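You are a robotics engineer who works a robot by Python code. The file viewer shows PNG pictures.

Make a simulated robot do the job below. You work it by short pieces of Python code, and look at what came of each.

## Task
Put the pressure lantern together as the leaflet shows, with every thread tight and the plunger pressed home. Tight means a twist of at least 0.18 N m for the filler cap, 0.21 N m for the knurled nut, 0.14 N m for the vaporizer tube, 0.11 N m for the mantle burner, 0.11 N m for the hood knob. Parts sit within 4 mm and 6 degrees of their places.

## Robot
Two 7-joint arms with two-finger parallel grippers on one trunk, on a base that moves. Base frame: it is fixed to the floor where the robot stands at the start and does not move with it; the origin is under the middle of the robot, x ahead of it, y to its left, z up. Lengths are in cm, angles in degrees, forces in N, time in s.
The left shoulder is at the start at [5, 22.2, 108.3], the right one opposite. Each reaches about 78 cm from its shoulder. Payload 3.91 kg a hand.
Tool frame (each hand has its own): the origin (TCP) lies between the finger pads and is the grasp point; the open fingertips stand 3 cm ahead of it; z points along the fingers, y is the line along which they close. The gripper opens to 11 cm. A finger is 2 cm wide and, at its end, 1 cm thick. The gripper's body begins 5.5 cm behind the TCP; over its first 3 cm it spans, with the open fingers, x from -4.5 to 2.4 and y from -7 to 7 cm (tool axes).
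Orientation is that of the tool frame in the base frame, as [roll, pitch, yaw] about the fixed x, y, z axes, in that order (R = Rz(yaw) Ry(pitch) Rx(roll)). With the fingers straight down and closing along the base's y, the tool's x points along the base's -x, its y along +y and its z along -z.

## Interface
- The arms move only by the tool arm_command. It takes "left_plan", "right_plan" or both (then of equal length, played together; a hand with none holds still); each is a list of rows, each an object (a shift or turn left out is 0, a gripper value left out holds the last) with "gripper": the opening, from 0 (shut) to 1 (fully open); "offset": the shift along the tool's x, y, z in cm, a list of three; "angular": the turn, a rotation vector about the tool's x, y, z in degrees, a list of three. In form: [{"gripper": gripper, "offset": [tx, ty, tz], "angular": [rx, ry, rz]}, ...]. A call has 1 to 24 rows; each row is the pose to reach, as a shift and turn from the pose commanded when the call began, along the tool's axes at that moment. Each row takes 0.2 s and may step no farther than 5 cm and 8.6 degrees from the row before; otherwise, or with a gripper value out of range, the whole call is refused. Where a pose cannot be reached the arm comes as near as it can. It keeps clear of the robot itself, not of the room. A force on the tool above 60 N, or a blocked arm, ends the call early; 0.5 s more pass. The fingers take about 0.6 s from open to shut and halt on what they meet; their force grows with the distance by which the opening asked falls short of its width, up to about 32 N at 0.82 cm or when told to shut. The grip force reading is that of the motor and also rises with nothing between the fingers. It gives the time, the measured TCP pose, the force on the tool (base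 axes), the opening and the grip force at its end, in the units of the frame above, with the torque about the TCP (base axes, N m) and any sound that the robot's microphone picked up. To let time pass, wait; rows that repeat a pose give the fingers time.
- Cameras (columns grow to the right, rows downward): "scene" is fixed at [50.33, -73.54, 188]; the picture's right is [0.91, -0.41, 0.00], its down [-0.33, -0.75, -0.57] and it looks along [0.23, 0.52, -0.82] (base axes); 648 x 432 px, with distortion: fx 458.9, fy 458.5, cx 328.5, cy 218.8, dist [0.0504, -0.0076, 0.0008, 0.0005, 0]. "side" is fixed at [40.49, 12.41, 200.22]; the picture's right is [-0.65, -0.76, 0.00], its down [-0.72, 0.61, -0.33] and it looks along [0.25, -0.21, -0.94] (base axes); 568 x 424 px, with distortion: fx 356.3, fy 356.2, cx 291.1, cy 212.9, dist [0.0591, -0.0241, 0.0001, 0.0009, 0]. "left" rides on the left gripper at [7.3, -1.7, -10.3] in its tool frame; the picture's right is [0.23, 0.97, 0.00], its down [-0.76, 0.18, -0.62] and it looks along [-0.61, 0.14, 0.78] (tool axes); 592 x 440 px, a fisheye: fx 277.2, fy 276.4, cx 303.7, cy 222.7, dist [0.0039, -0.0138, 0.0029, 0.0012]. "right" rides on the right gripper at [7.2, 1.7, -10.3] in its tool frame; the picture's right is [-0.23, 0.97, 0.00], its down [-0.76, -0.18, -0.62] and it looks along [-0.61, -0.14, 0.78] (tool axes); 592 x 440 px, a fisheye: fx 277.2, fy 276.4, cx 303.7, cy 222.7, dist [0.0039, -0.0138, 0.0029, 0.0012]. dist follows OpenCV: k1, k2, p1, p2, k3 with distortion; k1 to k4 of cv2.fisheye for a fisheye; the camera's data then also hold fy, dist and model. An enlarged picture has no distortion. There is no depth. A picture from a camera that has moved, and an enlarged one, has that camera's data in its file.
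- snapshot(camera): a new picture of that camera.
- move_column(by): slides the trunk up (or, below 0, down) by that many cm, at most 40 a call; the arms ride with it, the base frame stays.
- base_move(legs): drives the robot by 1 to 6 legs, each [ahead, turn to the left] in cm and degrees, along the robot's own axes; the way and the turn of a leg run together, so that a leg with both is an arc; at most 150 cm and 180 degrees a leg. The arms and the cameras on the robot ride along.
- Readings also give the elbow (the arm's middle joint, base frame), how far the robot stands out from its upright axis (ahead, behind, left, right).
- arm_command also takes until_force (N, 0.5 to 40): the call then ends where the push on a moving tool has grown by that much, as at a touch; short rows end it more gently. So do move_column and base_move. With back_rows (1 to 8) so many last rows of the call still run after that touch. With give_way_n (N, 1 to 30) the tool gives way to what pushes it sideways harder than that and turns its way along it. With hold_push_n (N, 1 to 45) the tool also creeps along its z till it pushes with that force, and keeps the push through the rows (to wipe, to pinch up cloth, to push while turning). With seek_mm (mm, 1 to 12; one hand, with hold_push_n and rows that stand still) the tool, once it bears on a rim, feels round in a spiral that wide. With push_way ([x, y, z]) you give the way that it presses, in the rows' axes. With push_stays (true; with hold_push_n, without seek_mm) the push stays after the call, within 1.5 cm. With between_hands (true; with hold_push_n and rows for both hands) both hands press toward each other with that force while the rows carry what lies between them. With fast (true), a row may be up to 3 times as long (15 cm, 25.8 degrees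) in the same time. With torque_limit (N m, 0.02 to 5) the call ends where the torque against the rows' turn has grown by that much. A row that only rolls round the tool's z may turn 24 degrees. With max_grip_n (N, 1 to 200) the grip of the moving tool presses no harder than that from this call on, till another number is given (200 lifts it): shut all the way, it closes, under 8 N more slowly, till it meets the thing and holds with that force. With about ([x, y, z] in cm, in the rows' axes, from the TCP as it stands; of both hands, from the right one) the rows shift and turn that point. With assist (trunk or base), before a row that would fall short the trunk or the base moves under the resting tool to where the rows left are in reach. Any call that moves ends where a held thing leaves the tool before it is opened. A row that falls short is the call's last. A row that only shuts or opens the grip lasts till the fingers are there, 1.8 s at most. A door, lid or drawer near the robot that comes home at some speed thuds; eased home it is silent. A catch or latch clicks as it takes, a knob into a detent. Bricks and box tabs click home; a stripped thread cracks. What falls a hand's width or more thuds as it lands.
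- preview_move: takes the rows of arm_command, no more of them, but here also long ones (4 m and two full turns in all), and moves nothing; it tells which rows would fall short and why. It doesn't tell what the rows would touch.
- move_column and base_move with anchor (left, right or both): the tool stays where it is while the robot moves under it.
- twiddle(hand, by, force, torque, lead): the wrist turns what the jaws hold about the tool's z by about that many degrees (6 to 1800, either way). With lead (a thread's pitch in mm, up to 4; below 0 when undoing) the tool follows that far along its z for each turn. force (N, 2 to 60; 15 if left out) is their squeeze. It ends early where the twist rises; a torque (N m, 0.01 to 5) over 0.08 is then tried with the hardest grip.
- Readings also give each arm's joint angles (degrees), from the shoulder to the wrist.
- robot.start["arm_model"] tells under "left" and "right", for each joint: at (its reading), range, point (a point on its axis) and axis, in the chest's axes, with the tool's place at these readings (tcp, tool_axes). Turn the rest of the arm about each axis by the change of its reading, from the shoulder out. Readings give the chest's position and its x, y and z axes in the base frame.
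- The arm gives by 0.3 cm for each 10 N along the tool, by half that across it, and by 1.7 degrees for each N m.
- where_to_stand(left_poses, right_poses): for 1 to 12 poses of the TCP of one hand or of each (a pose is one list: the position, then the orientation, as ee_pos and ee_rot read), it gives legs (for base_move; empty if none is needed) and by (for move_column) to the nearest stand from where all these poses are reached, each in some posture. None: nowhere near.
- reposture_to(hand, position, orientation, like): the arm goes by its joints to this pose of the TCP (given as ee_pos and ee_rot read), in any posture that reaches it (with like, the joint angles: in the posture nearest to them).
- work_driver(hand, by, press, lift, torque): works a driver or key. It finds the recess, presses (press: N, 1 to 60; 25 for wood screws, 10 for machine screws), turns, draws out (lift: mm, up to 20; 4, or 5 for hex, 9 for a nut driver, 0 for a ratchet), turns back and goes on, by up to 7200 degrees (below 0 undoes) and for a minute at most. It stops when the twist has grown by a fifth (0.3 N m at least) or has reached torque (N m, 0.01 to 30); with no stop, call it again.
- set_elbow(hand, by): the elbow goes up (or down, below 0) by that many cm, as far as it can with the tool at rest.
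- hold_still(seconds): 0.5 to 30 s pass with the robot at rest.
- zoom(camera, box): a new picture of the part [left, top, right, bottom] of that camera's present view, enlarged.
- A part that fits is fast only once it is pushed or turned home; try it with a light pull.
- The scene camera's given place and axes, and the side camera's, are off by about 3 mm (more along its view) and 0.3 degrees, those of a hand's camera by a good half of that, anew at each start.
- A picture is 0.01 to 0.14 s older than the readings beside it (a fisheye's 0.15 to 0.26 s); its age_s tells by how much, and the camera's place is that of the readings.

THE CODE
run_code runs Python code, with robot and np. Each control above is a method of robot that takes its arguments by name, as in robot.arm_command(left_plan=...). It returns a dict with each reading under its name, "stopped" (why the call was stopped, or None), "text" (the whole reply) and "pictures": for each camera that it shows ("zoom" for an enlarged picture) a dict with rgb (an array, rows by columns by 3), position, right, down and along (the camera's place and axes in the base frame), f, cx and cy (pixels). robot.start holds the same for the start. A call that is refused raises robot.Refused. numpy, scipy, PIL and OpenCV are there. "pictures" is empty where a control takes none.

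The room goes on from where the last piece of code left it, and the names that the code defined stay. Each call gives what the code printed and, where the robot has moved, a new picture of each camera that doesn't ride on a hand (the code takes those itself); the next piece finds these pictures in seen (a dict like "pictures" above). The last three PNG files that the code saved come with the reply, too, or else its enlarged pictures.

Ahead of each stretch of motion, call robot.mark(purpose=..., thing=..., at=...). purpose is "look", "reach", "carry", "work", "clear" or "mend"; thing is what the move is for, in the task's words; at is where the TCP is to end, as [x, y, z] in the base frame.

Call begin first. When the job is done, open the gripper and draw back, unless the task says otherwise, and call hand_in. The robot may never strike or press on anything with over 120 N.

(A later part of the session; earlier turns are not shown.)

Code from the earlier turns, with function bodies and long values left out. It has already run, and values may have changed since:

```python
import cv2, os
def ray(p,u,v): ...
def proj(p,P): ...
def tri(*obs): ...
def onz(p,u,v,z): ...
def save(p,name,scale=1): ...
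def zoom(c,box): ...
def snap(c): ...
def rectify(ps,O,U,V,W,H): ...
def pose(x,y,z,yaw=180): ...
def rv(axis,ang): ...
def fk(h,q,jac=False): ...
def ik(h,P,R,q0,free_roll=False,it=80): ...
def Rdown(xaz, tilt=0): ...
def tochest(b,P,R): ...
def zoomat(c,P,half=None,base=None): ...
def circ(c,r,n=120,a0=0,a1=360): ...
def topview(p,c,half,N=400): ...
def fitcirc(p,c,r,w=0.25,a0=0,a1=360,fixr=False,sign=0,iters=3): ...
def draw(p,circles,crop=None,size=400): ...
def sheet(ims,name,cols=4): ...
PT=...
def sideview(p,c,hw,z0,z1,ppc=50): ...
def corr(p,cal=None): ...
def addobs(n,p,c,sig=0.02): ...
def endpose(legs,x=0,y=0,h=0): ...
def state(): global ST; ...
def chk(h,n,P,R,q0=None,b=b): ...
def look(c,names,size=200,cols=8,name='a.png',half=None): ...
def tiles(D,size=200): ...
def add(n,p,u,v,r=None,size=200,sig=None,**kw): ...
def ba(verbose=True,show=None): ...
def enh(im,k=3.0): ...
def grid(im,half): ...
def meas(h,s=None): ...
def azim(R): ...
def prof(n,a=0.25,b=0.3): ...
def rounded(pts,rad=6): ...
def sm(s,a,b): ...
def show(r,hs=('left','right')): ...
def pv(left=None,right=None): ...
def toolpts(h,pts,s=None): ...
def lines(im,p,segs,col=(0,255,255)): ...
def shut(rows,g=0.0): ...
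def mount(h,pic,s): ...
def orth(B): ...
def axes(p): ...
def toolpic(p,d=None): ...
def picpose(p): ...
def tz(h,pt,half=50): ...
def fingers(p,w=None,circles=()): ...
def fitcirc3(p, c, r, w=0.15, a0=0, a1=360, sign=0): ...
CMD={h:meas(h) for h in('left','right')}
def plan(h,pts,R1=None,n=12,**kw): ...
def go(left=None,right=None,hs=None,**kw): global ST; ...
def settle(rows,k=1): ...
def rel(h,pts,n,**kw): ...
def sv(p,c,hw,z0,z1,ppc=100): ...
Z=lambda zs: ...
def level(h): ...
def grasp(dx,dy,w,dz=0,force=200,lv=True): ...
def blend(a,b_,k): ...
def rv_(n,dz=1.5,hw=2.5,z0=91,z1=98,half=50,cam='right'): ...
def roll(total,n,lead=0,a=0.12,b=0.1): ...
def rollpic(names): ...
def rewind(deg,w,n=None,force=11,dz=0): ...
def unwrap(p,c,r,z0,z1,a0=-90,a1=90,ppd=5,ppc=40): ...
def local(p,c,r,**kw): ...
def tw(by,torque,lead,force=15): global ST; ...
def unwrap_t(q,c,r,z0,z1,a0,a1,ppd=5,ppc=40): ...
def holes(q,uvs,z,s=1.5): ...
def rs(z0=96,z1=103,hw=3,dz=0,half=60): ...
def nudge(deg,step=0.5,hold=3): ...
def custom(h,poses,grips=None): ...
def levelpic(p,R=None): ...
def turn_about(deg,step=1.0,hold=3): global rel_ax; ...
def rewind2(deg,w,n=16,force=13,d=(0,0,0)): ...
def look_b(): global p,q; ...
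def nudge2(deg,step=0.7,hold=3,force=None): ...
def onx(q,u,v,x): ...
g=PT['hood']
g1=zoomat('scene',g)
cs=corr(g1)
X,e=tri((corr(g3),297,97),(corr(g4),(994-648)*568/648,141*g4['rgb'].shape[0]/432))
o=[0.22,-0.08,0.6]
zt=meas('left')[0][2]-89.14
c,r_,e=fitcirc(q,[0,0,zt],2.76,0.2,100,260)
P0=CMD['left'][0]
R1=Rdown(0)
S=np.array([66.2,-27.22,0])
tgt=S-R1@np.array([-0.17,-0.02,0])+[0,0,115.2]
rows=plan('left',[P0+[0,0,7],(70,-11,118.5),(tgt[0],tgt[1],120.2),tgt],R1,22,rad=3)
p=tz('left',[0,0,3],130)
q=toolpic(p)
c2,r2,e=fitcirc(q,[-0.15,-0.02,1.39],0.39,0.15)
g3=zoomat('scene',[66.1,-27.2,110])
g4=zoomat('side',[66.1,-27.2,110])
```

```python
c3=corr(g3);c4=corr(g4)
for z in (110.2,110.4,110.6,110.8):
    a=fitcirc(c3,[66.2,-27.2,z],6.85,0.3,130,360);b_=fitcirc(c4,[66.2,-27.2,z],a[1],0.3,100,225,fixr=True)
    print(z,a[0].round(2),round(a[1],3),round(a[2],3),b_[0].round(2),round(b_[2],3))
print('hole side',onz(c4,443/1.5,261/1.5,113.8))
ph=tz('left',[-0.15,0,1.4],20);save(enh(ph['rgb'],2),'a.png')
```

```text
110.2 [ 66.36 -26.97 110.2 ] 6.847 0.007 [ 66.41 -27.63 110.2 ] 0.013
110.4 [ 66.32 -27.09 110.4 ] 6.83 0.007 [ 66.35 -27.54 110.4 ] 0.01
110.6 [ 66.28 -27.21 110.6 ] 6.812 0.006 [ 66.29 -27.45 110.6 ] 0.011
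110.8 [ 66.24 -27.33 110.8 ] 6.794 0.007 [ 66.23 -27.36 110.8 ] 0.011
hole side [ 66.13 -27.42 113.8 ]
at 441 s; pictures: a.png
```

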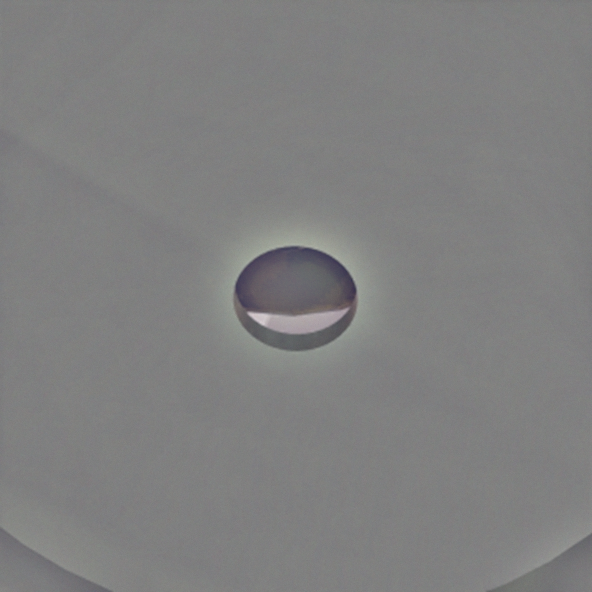

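```python
P,R=CMD['left'];d=np.array([-0.05,0.15,0])
dz=[0.08,0.2,0.33,0.46,0.6,0.73,0.86,1.0,1.13,1.26,1.4,1.5,1.6,1.7,1.8,1.9,2.0,2.1,2.2,2.3]
poses=[(P+d*min(1,(i+1)/2)-[0,0,z],R) for i,z in enumerate(dz)]
go(custom('left',poses),hs=['left'],until_force=3.0)
ph=tz('left',[-0.15,0,1.4],30);save(ph,'a.png')
g3=zoomat('scene',[66.1,-27.2,110]);g4=zoomat('side',[66.1,-27.2,110]);
save(g3,'b.png',1.3);save(g4,'c.png',1.3)
```

```text
t 444.2 stopped: stopped in row 12 (left hand): the force on the tool changed by as much as was asked; the commanded pose now lies on the row's line, as far along as the tool got chest [17.98, -15.69, 121.73]
  left [66.39, -27.29, 113.94] [-180.0, 0.0, -0.1] F [0.1, 1.3, -1.3] T [0.0, -0.01, -0.01] w 5.68 g 12.9 q [112.7, 10.0, -104.3, 70.5, -65.6, 88.5, 73.2]
  > left joints allow a turn about the tool's z of: [240.0, -120.0]
  > stopped in row 12 (left hand): the force on the tool changed by as much as was asked; the commanded pose now lies on the row's line, as far along as the tool got
at 444 s; pictures: scene, side, a.png, b.png, c.png
```

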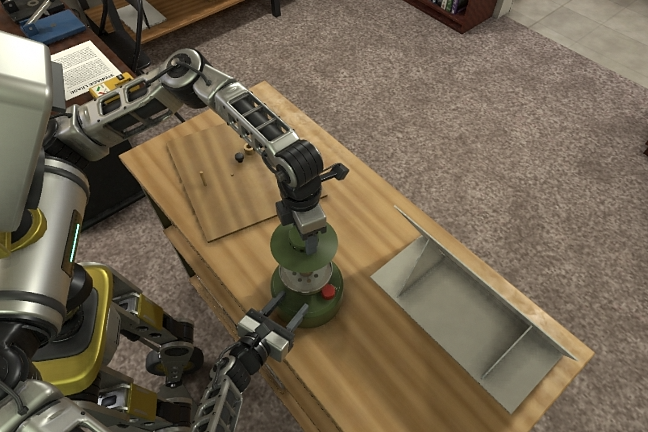

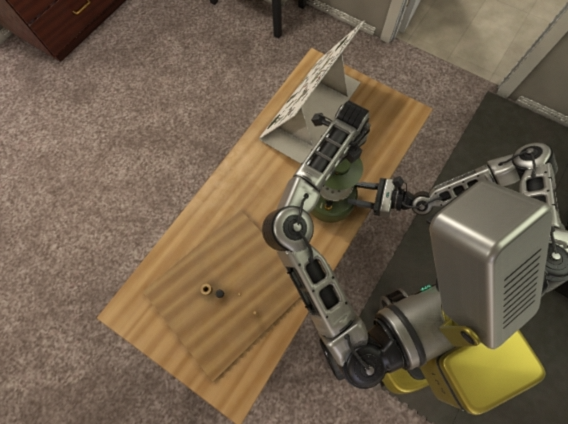

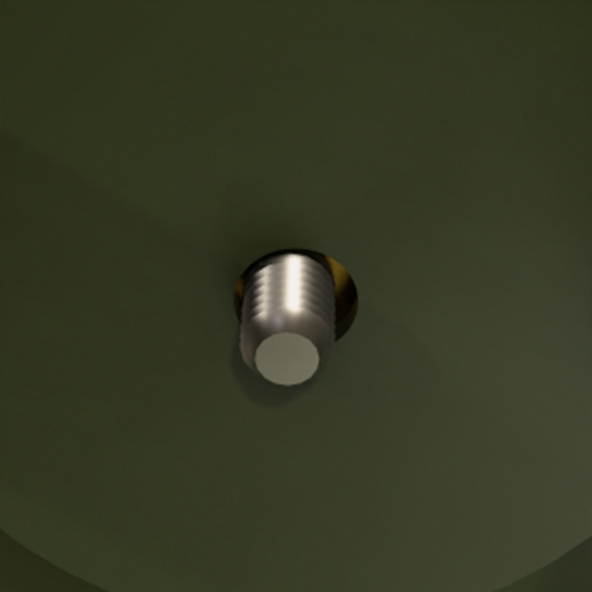

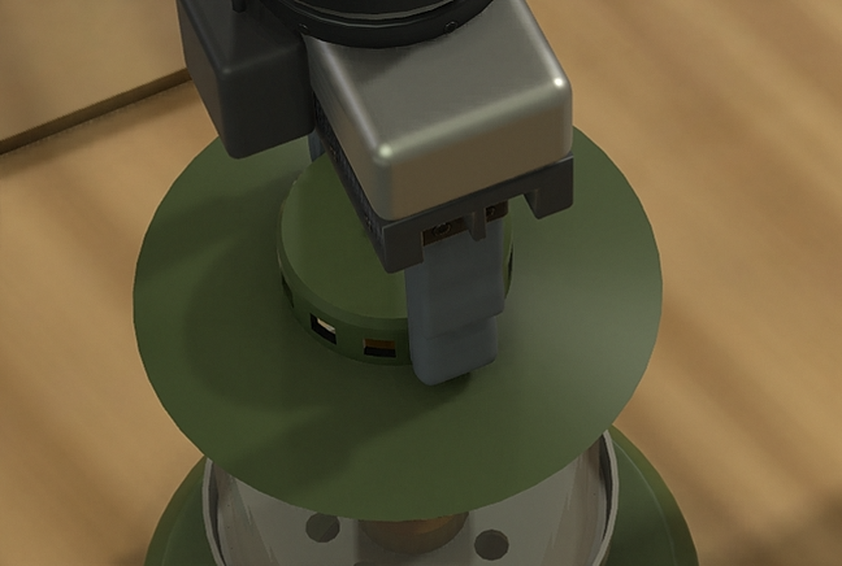

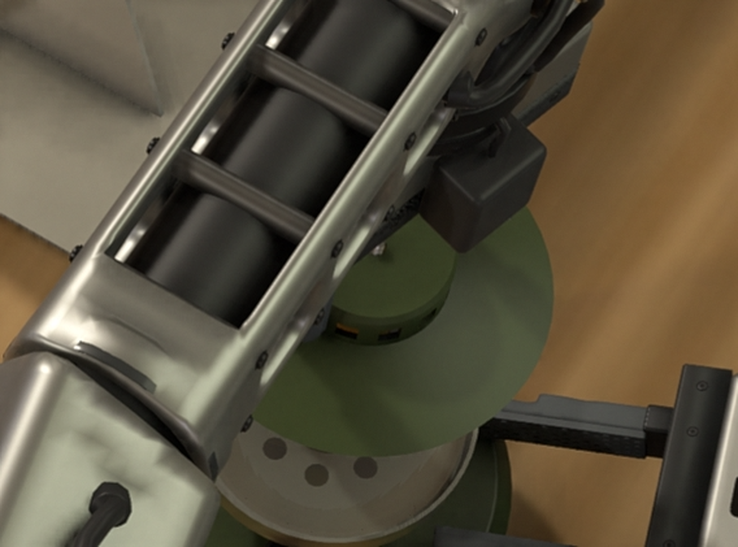

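```python
CMD['left']=(meas('left')[0],Rdown(0));P,R=CMD['left'];d=np.array([0.02,0.06,0])
dz=[0.08*(i+1) for i in range(12)]
poses=[(P+d*min(1,(i+1)/2)-[0,0,z],R) for i,z in enumerate(dz)]
go(custom('left',poses),hs=['left'],until_force=5.0)
ph=tz('left',[-0.15,0,1.4],30);save(ph,'a.png')
g3=zoomat('scene',[66.1,-27.2,110]);g4=zoomat('side',[66.1,-27.2,110]);
c3=corr(g3);c4=corr(g4)
for z in (108.8,109.0,109.2,109.4,109.6):
    a=fitcirc(c3,[66.2,-27.2,z],6.8,0.3,130,360);b_=fitcirc(c4,[66.2,-27.2,z],a[1],0.3,100,225,fixr=True)
    print(z,a[0].round(2),round(a[1],3),round(a[2],3),b_[0].round(2),round(b_[2],3))
```

```text
t 445.8 stopped: stopped in row 5 (left hand): the force on the tool changed by as much as was asked; the commanded pose now lies on the row's line, as far along as the tool got chest [17.99, -15.69, 121.73]
  left [66.41, -27.01, 113.91] [180.0, 0.0, 0.1] F [0.1, 0.0, -0.4] T [-0.05, -0.03, 0.03] w 5.68 g 12.6 q [112.7, 10.2, -104.3, 70.8, -65.6, 88.5, 73.3]
  > left joints allow a turn about the tool's z of: [240.0, -120.0]
  > stopped in row 5 (left hand): the force on the tool changed by as much as was asked; the commanded pose now lies on the row's line, as far along as the tool got
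108.8 [ 66.37 -26.76 108.8 ] 6.852 0.008 [ 66.42 -27.49 108.8 ] 0.011
109.0 [ 66.33 -26.88 109.  ] 6.835 0.007 [ 66.36 -27.4  109.  ] 0.012
109.2 [ 66.29 -27.   109.2 ] 6.817 0.009 [ 66.3  -27.32 109.2 ] 0.013
109.4 [ 66.25 -27.11 109.4 ] 6.801 0.008 [ 66.25 -27.23 109.4 ] 0.013
109.6 [ 66.21 -27.23 109.6 ] 6.783 0.008 [ 66.19 -27.15 109.6 ] 0.013
at 446 s; pictures: scene, side, a.png
```

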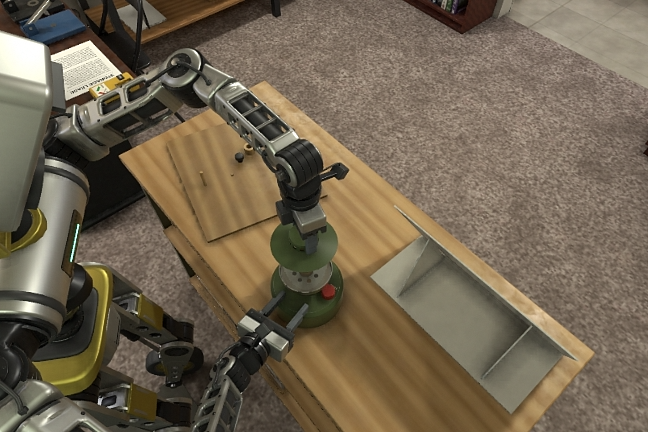

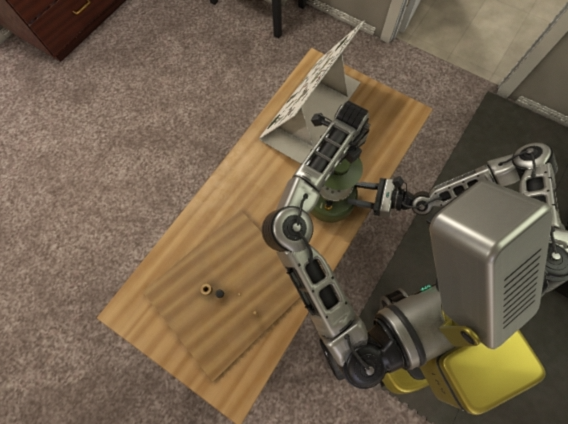

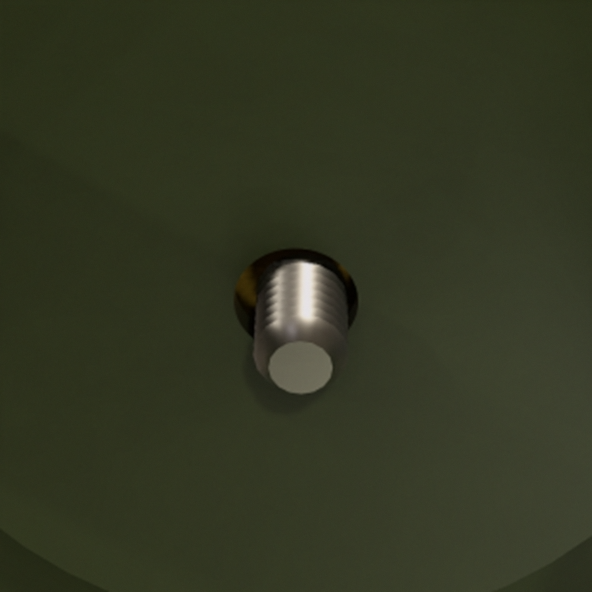

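```python
k1=zoomat('scene',PT['knob'],half=25);k2=zoomat('side',PT['knob'],half=22)
c1=corr(k1);c2=corr(k2)
K=PT['knob']
i1=sv(c1,K,2.2,84,90,100);i2=cv2.resize(enh(topview(c2,K,2.2,600),3),(600,600))
save(np.hstack([i1,i2]),'a.png')
for z in (88.1,88.35,88.6):
    print(z,fitcirc(c2,[K[0],K[1],z],1.25,0.2),fitcirc(c1,[K[0],K[1],z],1.2,0.2,10,150))
```

```text
88.1 (array([64.56339339, 20.74927412, 88.1       ]), 1.2582990078242853, 0.009360124675299737) (array([64.58398603, 20.81406915, 88.1       ]), 1.2105149320179829, 0.010682979833685047)
88.35 (array([64.51018605, 20.72947476, 88.35      ]), 1.2551255796825864, 0.010376051769778757) (array([64.55070112, 20.58195277, 88.35      ]), 1.2030826388407119, 0.010605320545098676)
88.6 (array([64.45570077, 20.71127669, 88.6       ]), 1.252029408319779, 0.009818232098324517) (array([64.5206397 , 20.35026013, 88.6       ]), 1.1948783337742142, 0.012402182117993769)
at 446 s; pictures: a.png
```

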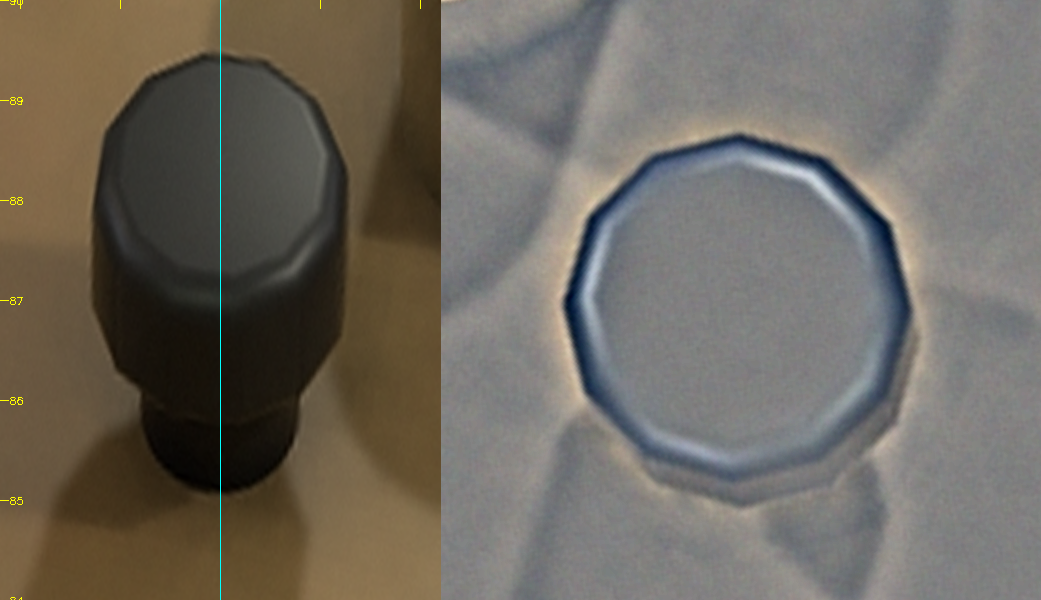

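```python
CMD['left']=(meas('left')[0],Rdown(0));P0=CMD['left'][0]
robot.mark(purpose='clear',thing='hood',at=(P0+[0,0,5]).tolist())
go([{'gripper':6.9/11}],hs=['left'])
P0=CMD['left'][0]
g=np.array([64.56,20.73,88.35]);PT['knob']=g;tgt=np.array([g[0],g[1],89.75])
robot.mark(purpose='reach',thing='hood knob',at=tgt.tolist())
rows=plan('left',[P0+[0,0,5.5],(65.6,-8,116),(g[0],g[1],100),tgt],Rdown(74),22,turn=74,rspan=(0.15,0.8),grip=3.9,gspan=(0.3,0.65),rad=3)
for P,R in plan.poses: print(P.round(1),end='')
pv(rows)
go(settle(rows),hs=['left'])
p=tz('left',[0,0,1.5],60);q=toolpic(p)
zt=meas('left')[0][2]-88.35
c,r_,e=fitcirc(q,[0,0,zt+0.2],1.25,0.3,100,260);print(c,r_,e)
save(fingers(p,None,[(c,r_)]),'a.png',1.5)
g3=zoomat('scene',[66.1,-27.2,110]);g4=zoomat('side',[66.1,-27.2,110]);
save(g3,'b.png',1.5);save(g4,'c.png',1.5)
```

```text
t 446.4 stopped: None chest [17.98, -15.69, 121.74]
  left [66.38, -27.01, 113.9] [179.9, -0.1, 0.1] F [-0.3, 0.3, -0.2] T [0.03, 0.0, 0.0] w 6.87 g 0.0 q [112.7, 10.2, -104.3, 70.9, -65.7, 88.4, 73.4]
  > left joints allow a turn about the tool's z of: [240.0, -120.0]
  meas-cmd left [-0.03  0.   -0.01] [-0.1 -0.1  0.1]
left len 66.0 maxstep 3.79 cm 7.8 deg
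[ 66.4 -27.  114.4][ 66.4 -27.  115.9][ 66.4 -26.5 118.2][ 66.3 -23.7 118.8][ 66.1 -20.2 118.2][ 66.  -16.5 117.5][ 65.8 -12.7 116.8][ 65.6  -9.  116.1][ 65.5  -5.5 114.6][ 65.4  -2.2 112.8][ 65.3   1.1 110.9][ 65.2   4.4 109.1][ 65.    7.7 107.3][ 64.9  11.  105.4][ 64.8  14.3 103.6][ 64.7  17.6 101.8][64.6 20.2 99.4][64.6 20.7 96.2][64.6 20.7 93.5][64.6 20.7 91.5][64.6 20.7 90.2][64.6 20.7 89.8]every row is in reach
t 451.1 stopped: None chest [18.02, -15.87, 121.8]
  left [64.48, 20.68, 89.73] [-180.0, -0.2, 73.9] F [0.5, -1.1, -0.5] T [-0.03, 0.02, -0.01] w 3.84 g 0.0 q [101.2, 85.7, -126.9, 98.5, -93.2, 64.4, 103.0]
  > left joints allow a turn about the tool's z of: [270.0, -60.0]
  meas-cmd left [-0.08 -0.05 -0.02] [ 0.19 -0.06 -0.1 ]
[0.37261153 0.02989531 1.58      ] 1.196801337420768 0.009799884573780011
at 451 s; pictures: scene, side, a.png, b.png, c.png
```

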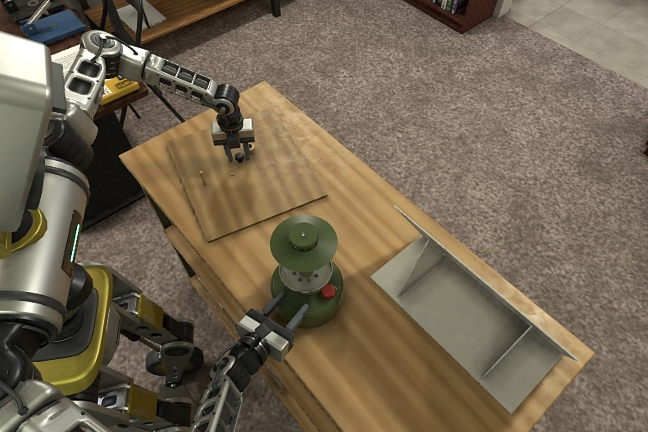

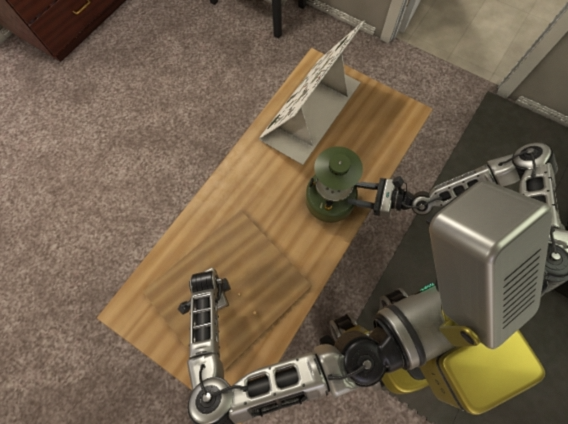

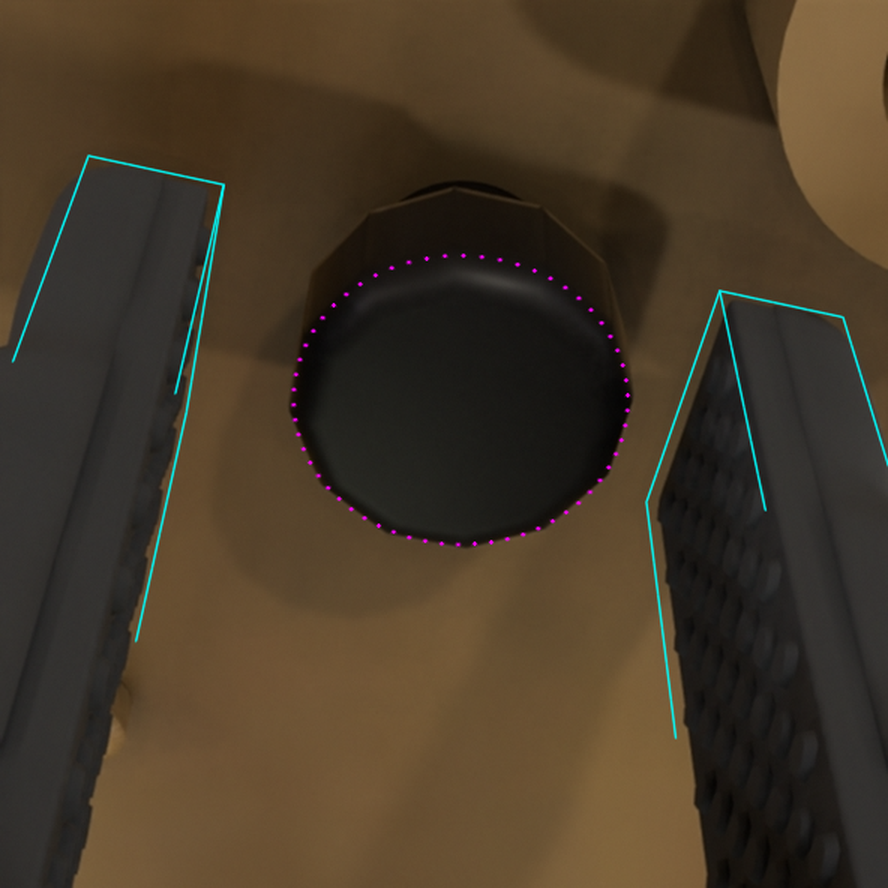

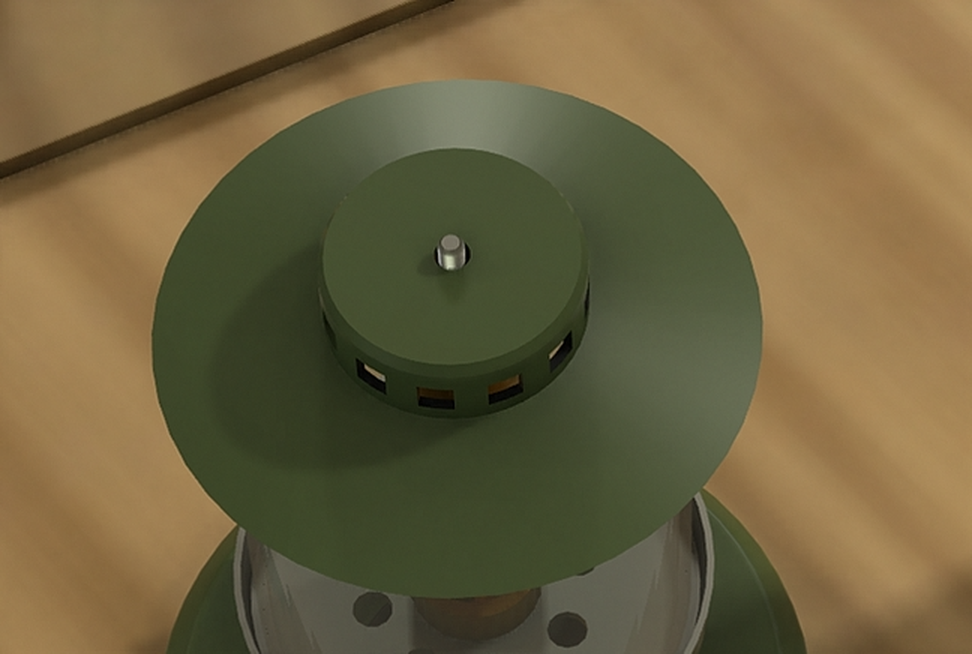

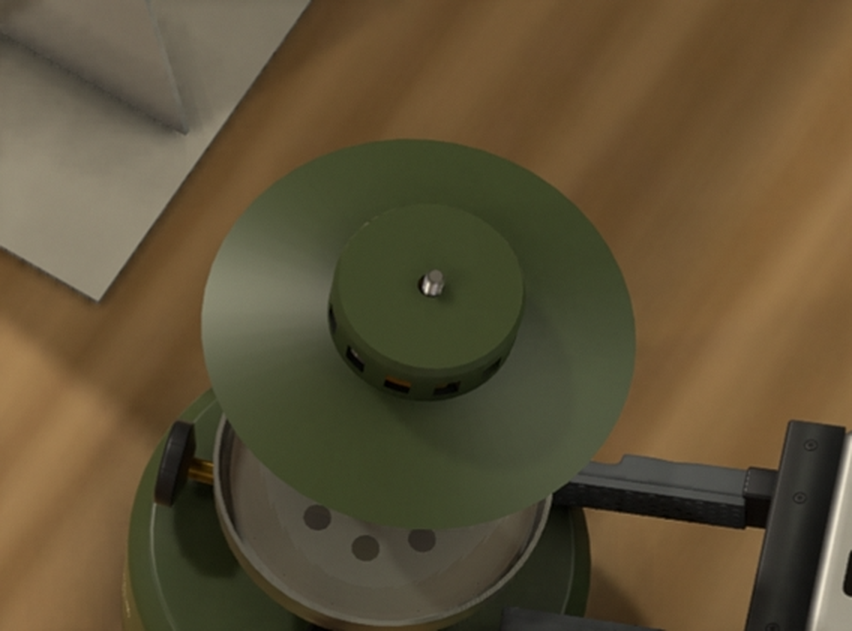

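```python
X,e=tri((corr(g3),450/1.5,243/1.5),(corr(g4),434.5/1.5,276/1.5));print('stud tip',X,e);PT['tip']=X
o=[0.15,0.06,0.2]
go([{'offset':o,'gripper':3.3/11},{'offset':o},{'offset':o,'gripper':0.0}],hs=['left'],max_grip_n=14)
p=tz('left',[0,0,1.5],60);q=toolpic(p)
for z in (1.3,1.5,1.7,1.9):
    print(fitcirc(q,[0.15-(z-1.6)*0.6,0,z],1.22,0.25,100,260))
save(fingers(p,None,[(np.array([0,0,1.6]),1.24)]),'a.png',1.5)
k1=zoomat('scene',PT['knob'],half=25);save(k1,'b.png',1.5)
```

```text
stud tip [ 66.16 -27.22 113.05] [0.01, 0.01]
t 452.5 stopped: None chest [18.02, -15.87, 121.8]
  left [64.62, 20.8, 89.72] [179.9, -0.2, 73.9] F [-0.3, -0.1, 0.3] T [0.0, -0.01, -0.01] w 2.48 g 11.6 q [100.9, 85.5, -126.9, 98.1, -93.1, 64.0, 102.8]
  > left joints allow a turn about the tool's z of: [270.0, -60.0]
  meas-cmd left [-0.01 -0.04  0.18] [ 0.15 -0.15 -0.09]
(array([ 0.07942568, -0.03336509,  1.3       ]), 1.206833212483116, 0.009121073773146124)
(array([-0.04642608, -0.00747467,  1.5       ]), 1.2272591352130124, 0.009229627573156374)
(array([-0.17211288,  0.017393  ,  1.7       ]), 1.2478433052746019, 0.010097363466099692)
(array([-0.29692288,  0.04321052,  1.9       ]), 1.269305267243317, 0.00965227398370173)
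at 453 s; pictures: scene, side, a.png, b.png
```

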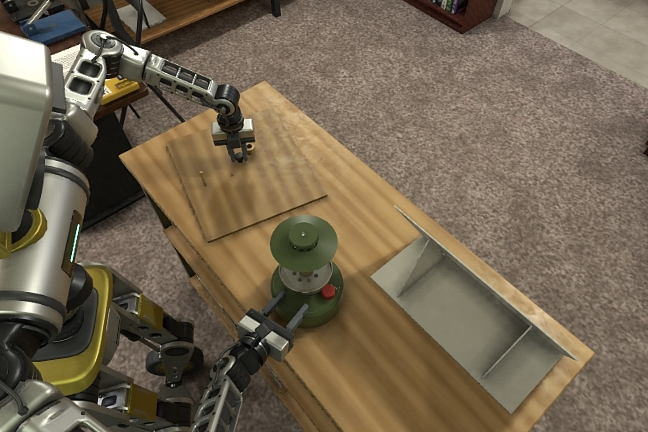

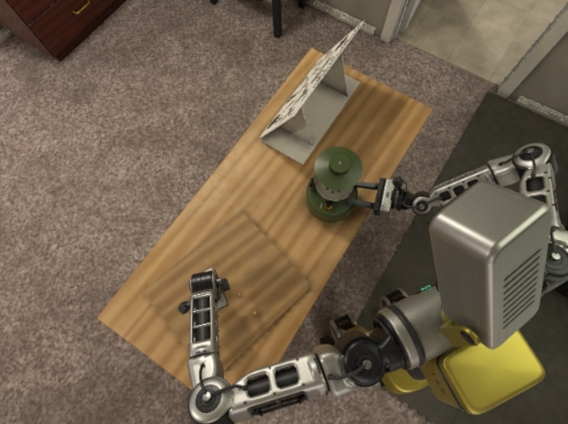

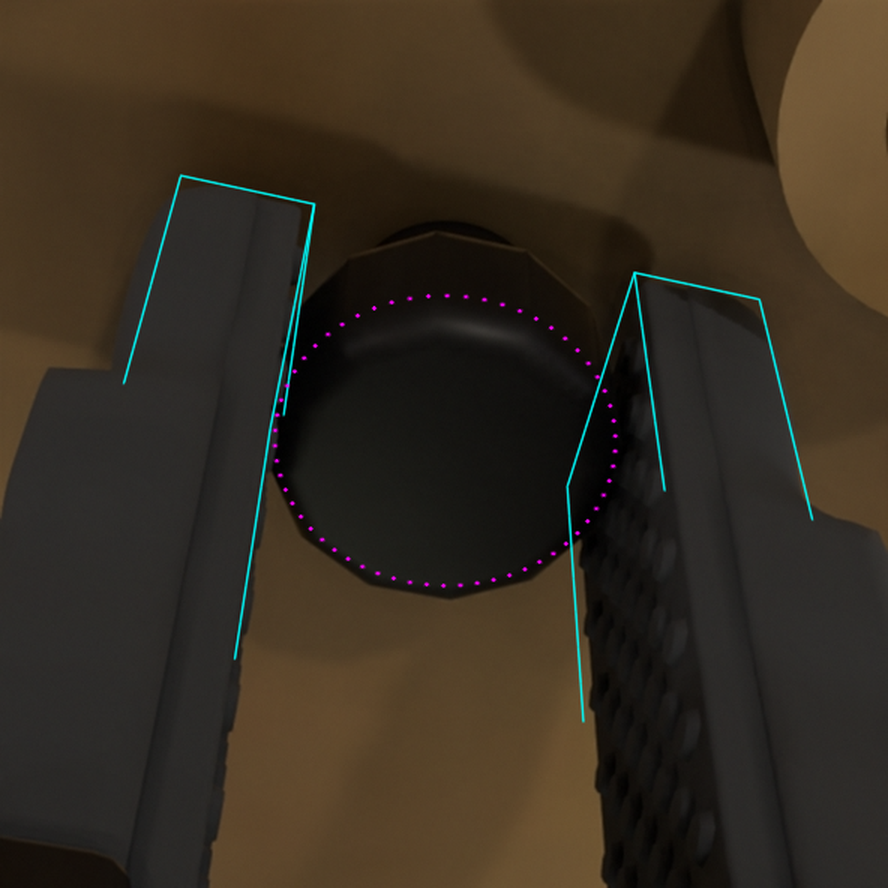

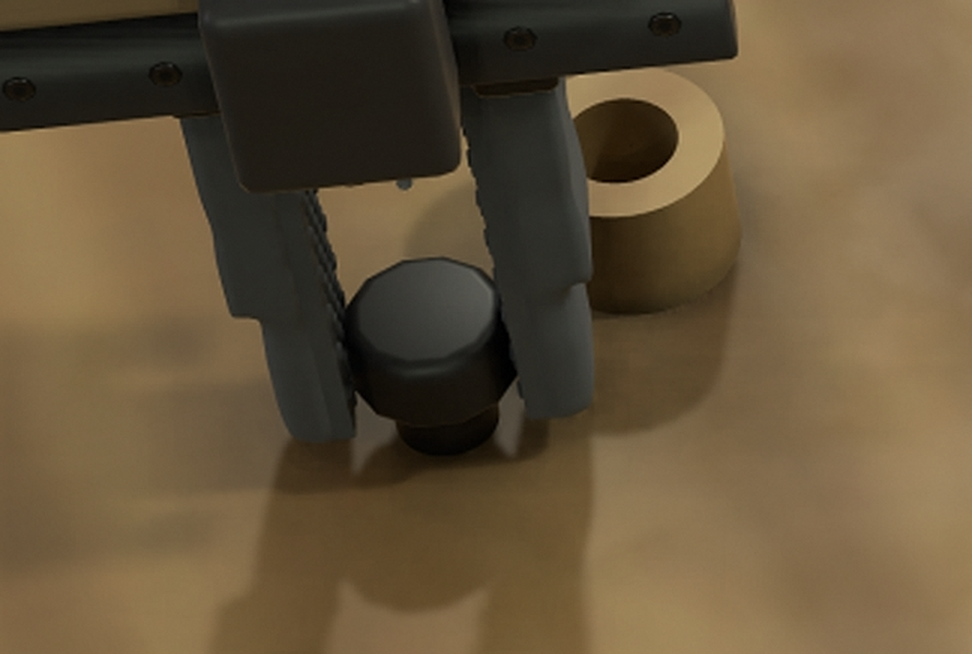

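```python
P0=CMD['left'][0];R1=Rdown(80)
S=np.array([66.18,-27.22,0]);tgt=S-R1@np.array([-0.12,0,0])+[0,0,117.5]
robot.mark(purpose='carry',thing='hood knob',at=[float(tgt[0]),float(tgt[1]),116.6])
rows=plan('left',[P0+[0,0,7],(65.7,-14,119),(tgt[0],tgt[1],120.3),tgt],R1,22,turn=6,rad=3)
print([(round(float(np.linalg.norm(P[:2]-S[:2])),1),round(float(P[2]-3.75),1)) for P,R in plan.poses])
go(settle(rows))
p=tz('left',[0,0,3.5],60);q=toolpic(p)
save(p,'a.png',1.5)
g3=zoomat('scene',[66.1,-27.2,114],half=27);g4=zoomat('side',[66.1,-27.2,114],half=30);
A=np.array([66.17,-27.21,100])
sheet([sv(corr(x),A,2.2,110,118,90) for x in (g3,g4,p)],'b.png',3)
```

```text
left len 62.8 maxstep 3.60 cm 0.3 deg
[(48.1, 86.3), (48.1, 87.8), (48.1, 90.1), (47.2, 92.8), (44.7, 95.0), (41.7, 97.0), (38.6, 98.9), (35.6, 100.9), (32.6, 102.8), (29.6, 104.8), (26.5, 106.7), (23.5, 108.6), (20.5, 110.6), (17.4, 112.5), (14.4, 114.4), (11.0, 115.5), (7.6, 115.8), (4.5, 116.1), (1.9, 116.3), (0.3, 115.3), (0.1, 114.2), (0.1, 113.8)]
t 457.4 stopped: None chest [18.11, -15.77, 121.85]
  left [66.14, -27.06, 117.38] [-179.8, 0.1, 80.1] F [0.8, 0.2, 0.0] T [0.01, -0.06, 0.0] w 2.48 g 11.4 q [113.3, 9.7, -98.8, 67.6, -66.8, 94.5, 153.0]
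  right [59.51, -32.51, 94.13] [179.8, -75.9, 34.3] F [-0.1, -0.8, 9.9] T [0.31, -0.09, 0.02] w 5.01 g 0.1 q [76.8, 43.7, -123.4, 111.9, -57.6, -33.8, -48.7]
  > left joints allow a turn about the tool's z of: [320.0, -20.0]
  meas-cmd left [-0.06  0.04 -0.12] [-0.06  0.21  0.1 ]
at 457 s; pictures: scene, side, a.png, b.png
```

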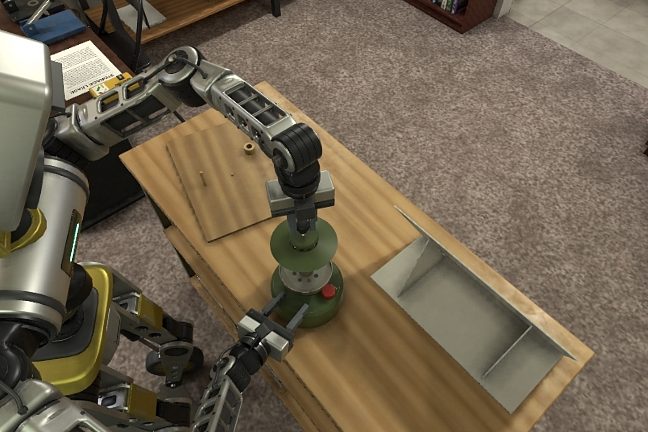

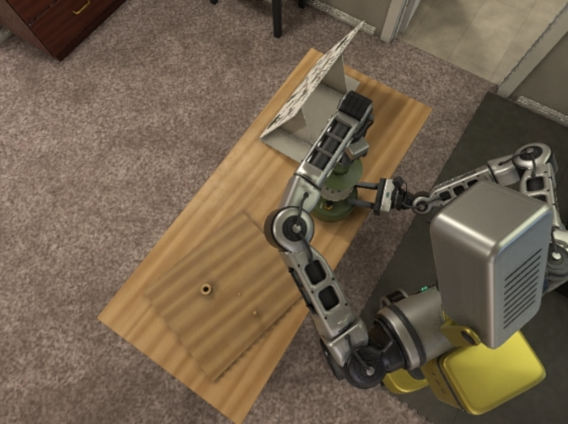

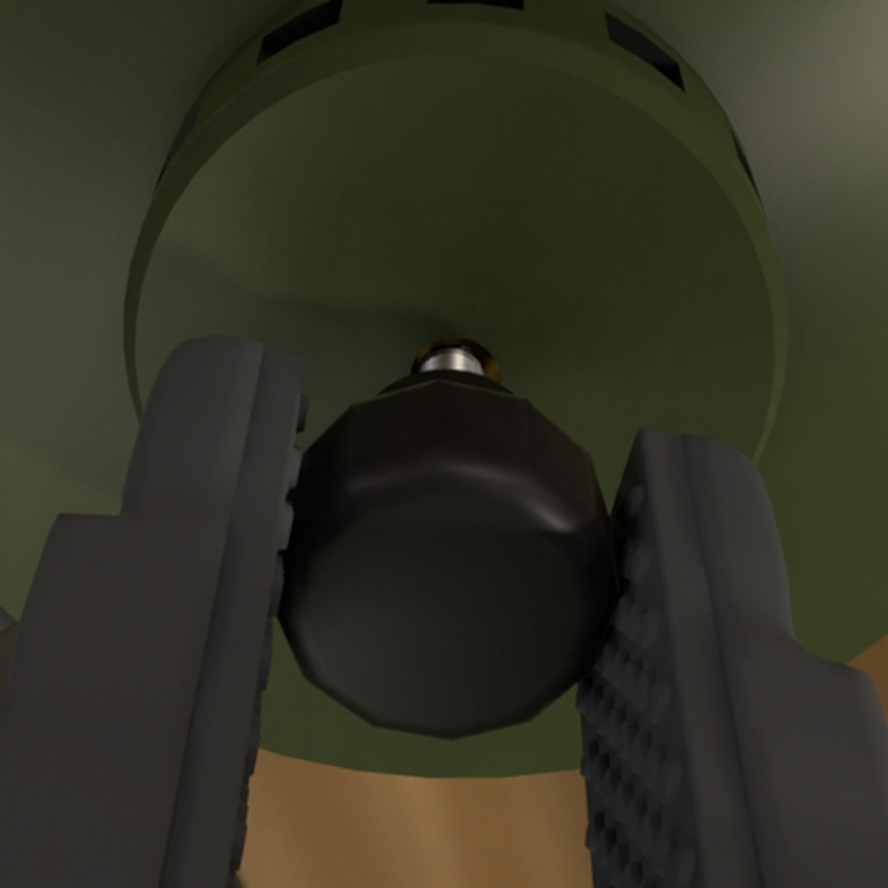

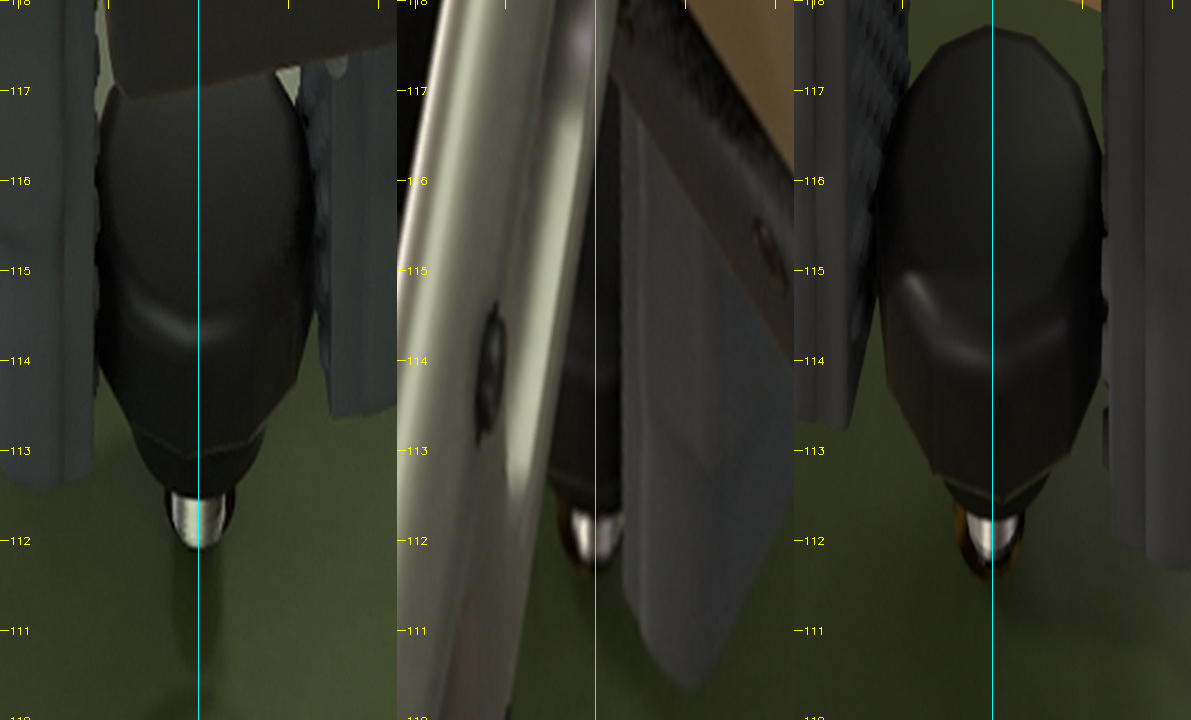

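```python
P,R=CMD['left'];d=np.array([0.03,0.03,0])
dz=[0.1,0.22,0.34,0.45,0.55,0.63,0.71,0.79,0.87,0.95,1.03,1.11,1.2,1.3]
poses=[(P+d*min(1,(i+1)/2)-[0,0,z],R) for i,z in enumerate(dz)]
go(custom('left',poses),hs=['left'],until_force=3.0)
p=tz('left',[0,0,3.5],60);q=toolpic(p)
g3=zoomat('scene',[66.1,-27.2,114],half=27);g4=zoomat('side',[66.1,-27.2,114],half=30);
sheet([sv(corr(x),A,2.2,110,118,90) for x in (g3,g4,p)],'b.png',3)
zt=meas('left')[0][2]-112.55
print(fitcirc(q,[-0.1,0,zt],2.62,0.15,-80,80))
print(fitcirc(q,[-0.1,0,1.6],1.24,0.15,110,250))
```

```text
t 460.3 stopped: stopped in row 12 (left hand): the force on the tool changed by as much as was asked; the commanded pose now lies on the row's line, as far along as the tool got chest [18.1, -15.77, 121.85]
  left [66.12, -27.16, 116.63] [-179.8, 0.1, 80.0] F [-2.2, 0.0, -1.6] T [-0.02, 0.02, -0.01] w 2.48 g 11.8 q [112.6, 10.0, -99.2, 68.6, -67.3, 93.6, 153.4]
  > left joints allow a turn about the tool's z of: [320.0, -20.0]
  > stopped in row 12 (left hand): the force on the tool changed by as much as was asked; the commanded pose now lies on the row's line, as far along as the tool got
(array([0.06632846, 0.0677974 , 4.08      ]), 2.5053905742396805, 0.024203735485172635)
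(array([-0.08958919, -0.00340629,  1.6       ]), 1.2341489595303627, 0.00845186526943793)
at 460 s; pictures: scene, side, b.png
```

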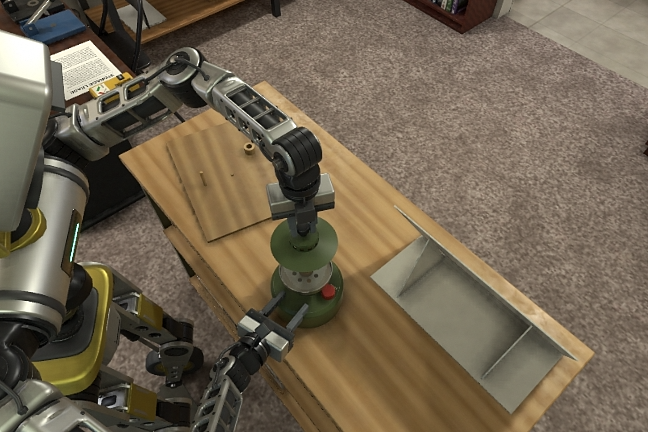

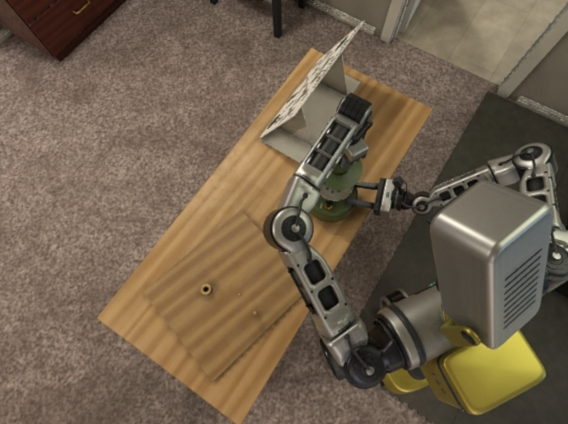

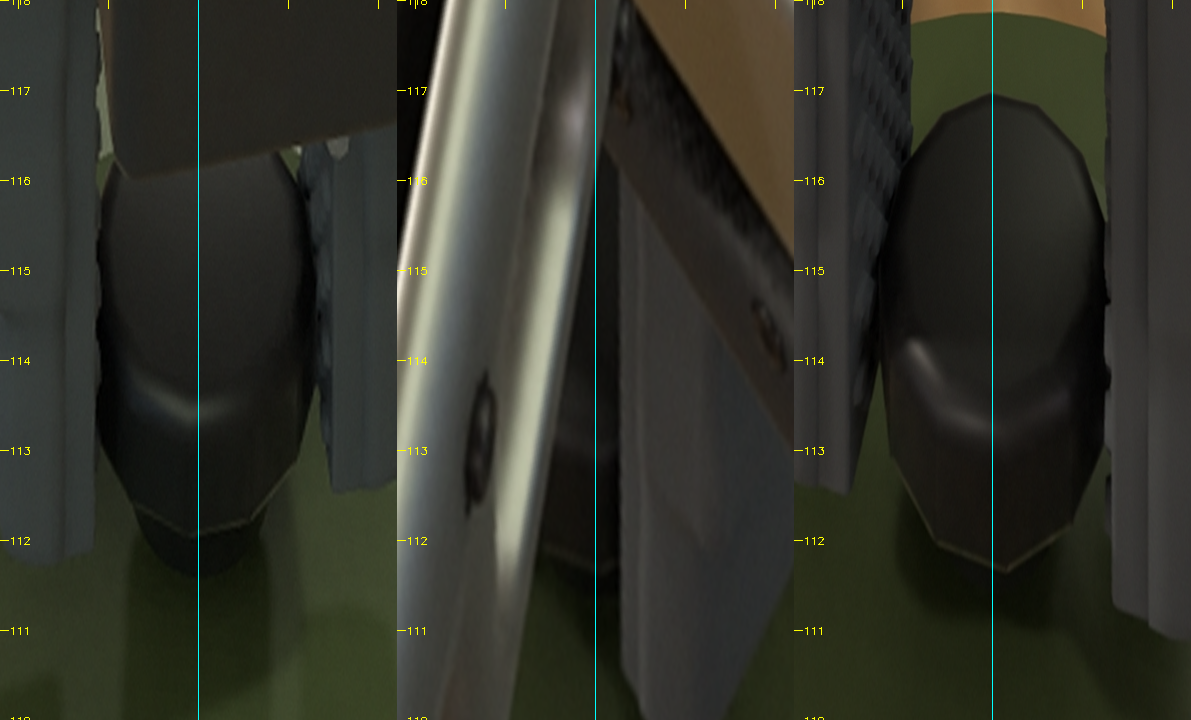

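```python
robot.mark(purpose='work',thing='hood knob',at=[66.17,-27.2,116.3])
go(roll(300,16),hs=['left'],hold_push_n=2.5,torque_limit=0.10,max_grip_n=12,about=[-0.1,0.0,0])
p=tz('left',[0,0,3.5],60);q=toolpic(p);save(p,'a.png',1.3)
print(fitcirc(q,[-0.1,0,1.6],1.24,0.15,110,250))
g3=zoomat('scene',[66.1,-27.2,114],half=27)
save(sv(corr(g3),A,2.2,110,118,90),'b.png')
```

```text
t 463.9 stopped: None chest [18.09, -15.77, 121.85]
  left [66.18, -27.05, 116.6] [180.0, 0.0, 139.9] F [-0.3, 0.9, 0.8] T [-0.01, 0.0, 0.01] w 2.48 g 11.3 q [101.2, 10.0, -80.5, 68.8, -83.5, 104.6, -143.6]
  > left joints allow a turn about the tool's z of: [20.0, -320.0]
(array([-9.64986252e-02,  1.25578203e-03,  1.60000000e+00]), 1.2297923616972306, 0.008841196254224585)
at 464 s; pictures: scene, side, a.png, b.png
```

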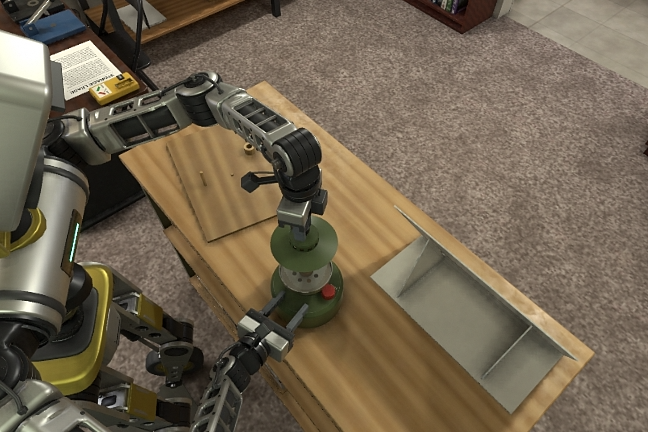

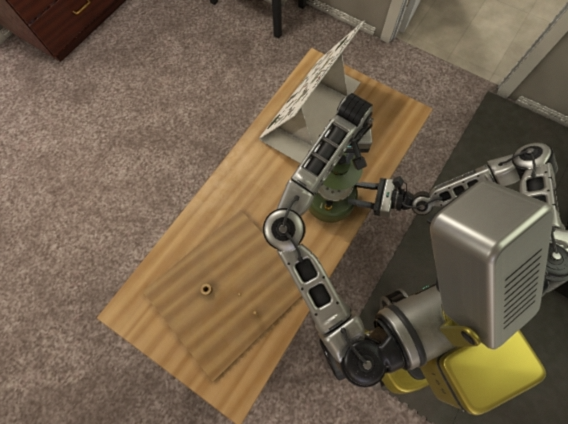

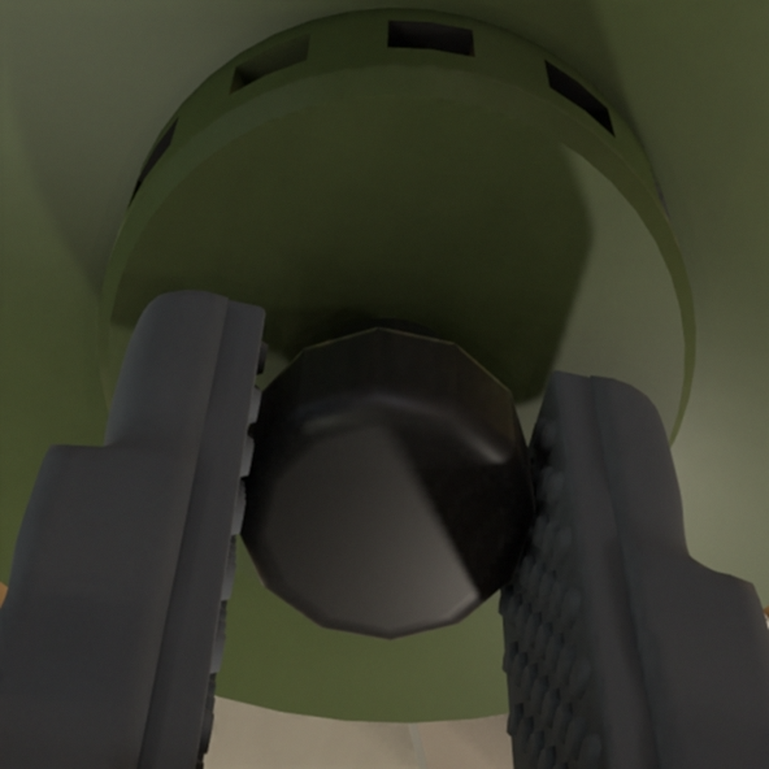

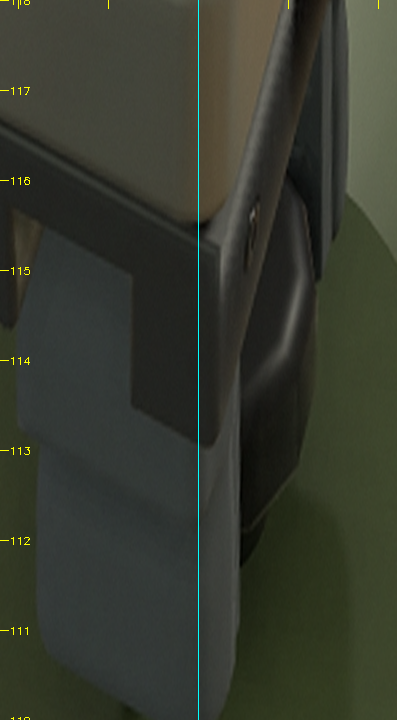

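```python
rewind2(300,2.6,n=15,force=11,d=(-0.08,0.0,-0.05))
p=tz('left',[0,0,3.5],60);q=toolpic(p)
print(fitcirc(q,[-0.0,0,1.6],1.24,0.2,110,250))
g3=zoomat('scene',[66.1,-27.2,114],half=27)
sheet([sv(corr(x),A,2.2,110,118,90) for x in (g3,p)],'b.png',2)
go(roll(300,17),hs=['left'],hold_push_n=2.5,torque_limit=0.10,max_grip_n=11)
p=tz('left',[0,0,3.5],60);q=toolpic(p);save(p,'a.png',1.3)
print(fitcirc(q,[-0.0,0,1.6],1.24,0.2,110,250))
```

```text
t 468.9 stopped: None chest [18.08, -15.81, 121.86]
  left [66.07, -27.12, 116.56] [179.9, -0.1, 80.1] F [-1.5, 0.1, 0.6] T [0.02, 0.04, -0.01] w 2.49 g 9.3 q [116.4, 9.1, -105.6, 68.6, -61.8, 89.9, 151.9]
  > left joints allow a turn about the tool's z of: [320.0, -20.0]
  meas-cmd left [-0.17 -0.02 -0.09] [ 0.08 -0.12  0.2 ]
(array([-0.03134773, -0.00181343,  1.6       ]), 1.2386348141010681, 0.008486263260719717)
t 472.7 stopped: None chest [18.07, -15.81, 121.86]
  left [66.29, -27.3, 116.42] [179.7, 0.0, 139.9] F [0.6, 0.5, 2.7] T [0.04, 0.02, 0.03] w 2.49 g 8.9 q [102.3, 9.8, -82.2, 68.4, -82.2, 103.7, -143.9]
  > left joints allow a turn about the tool's z of: [20.0, -320.0]
(array([-0.04555388,  0.00743678,  1.6       ]), 1.2351059721255697, 0.009469720014117597)
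at 473 s; pictures: scene, side, b.png, a.png
```

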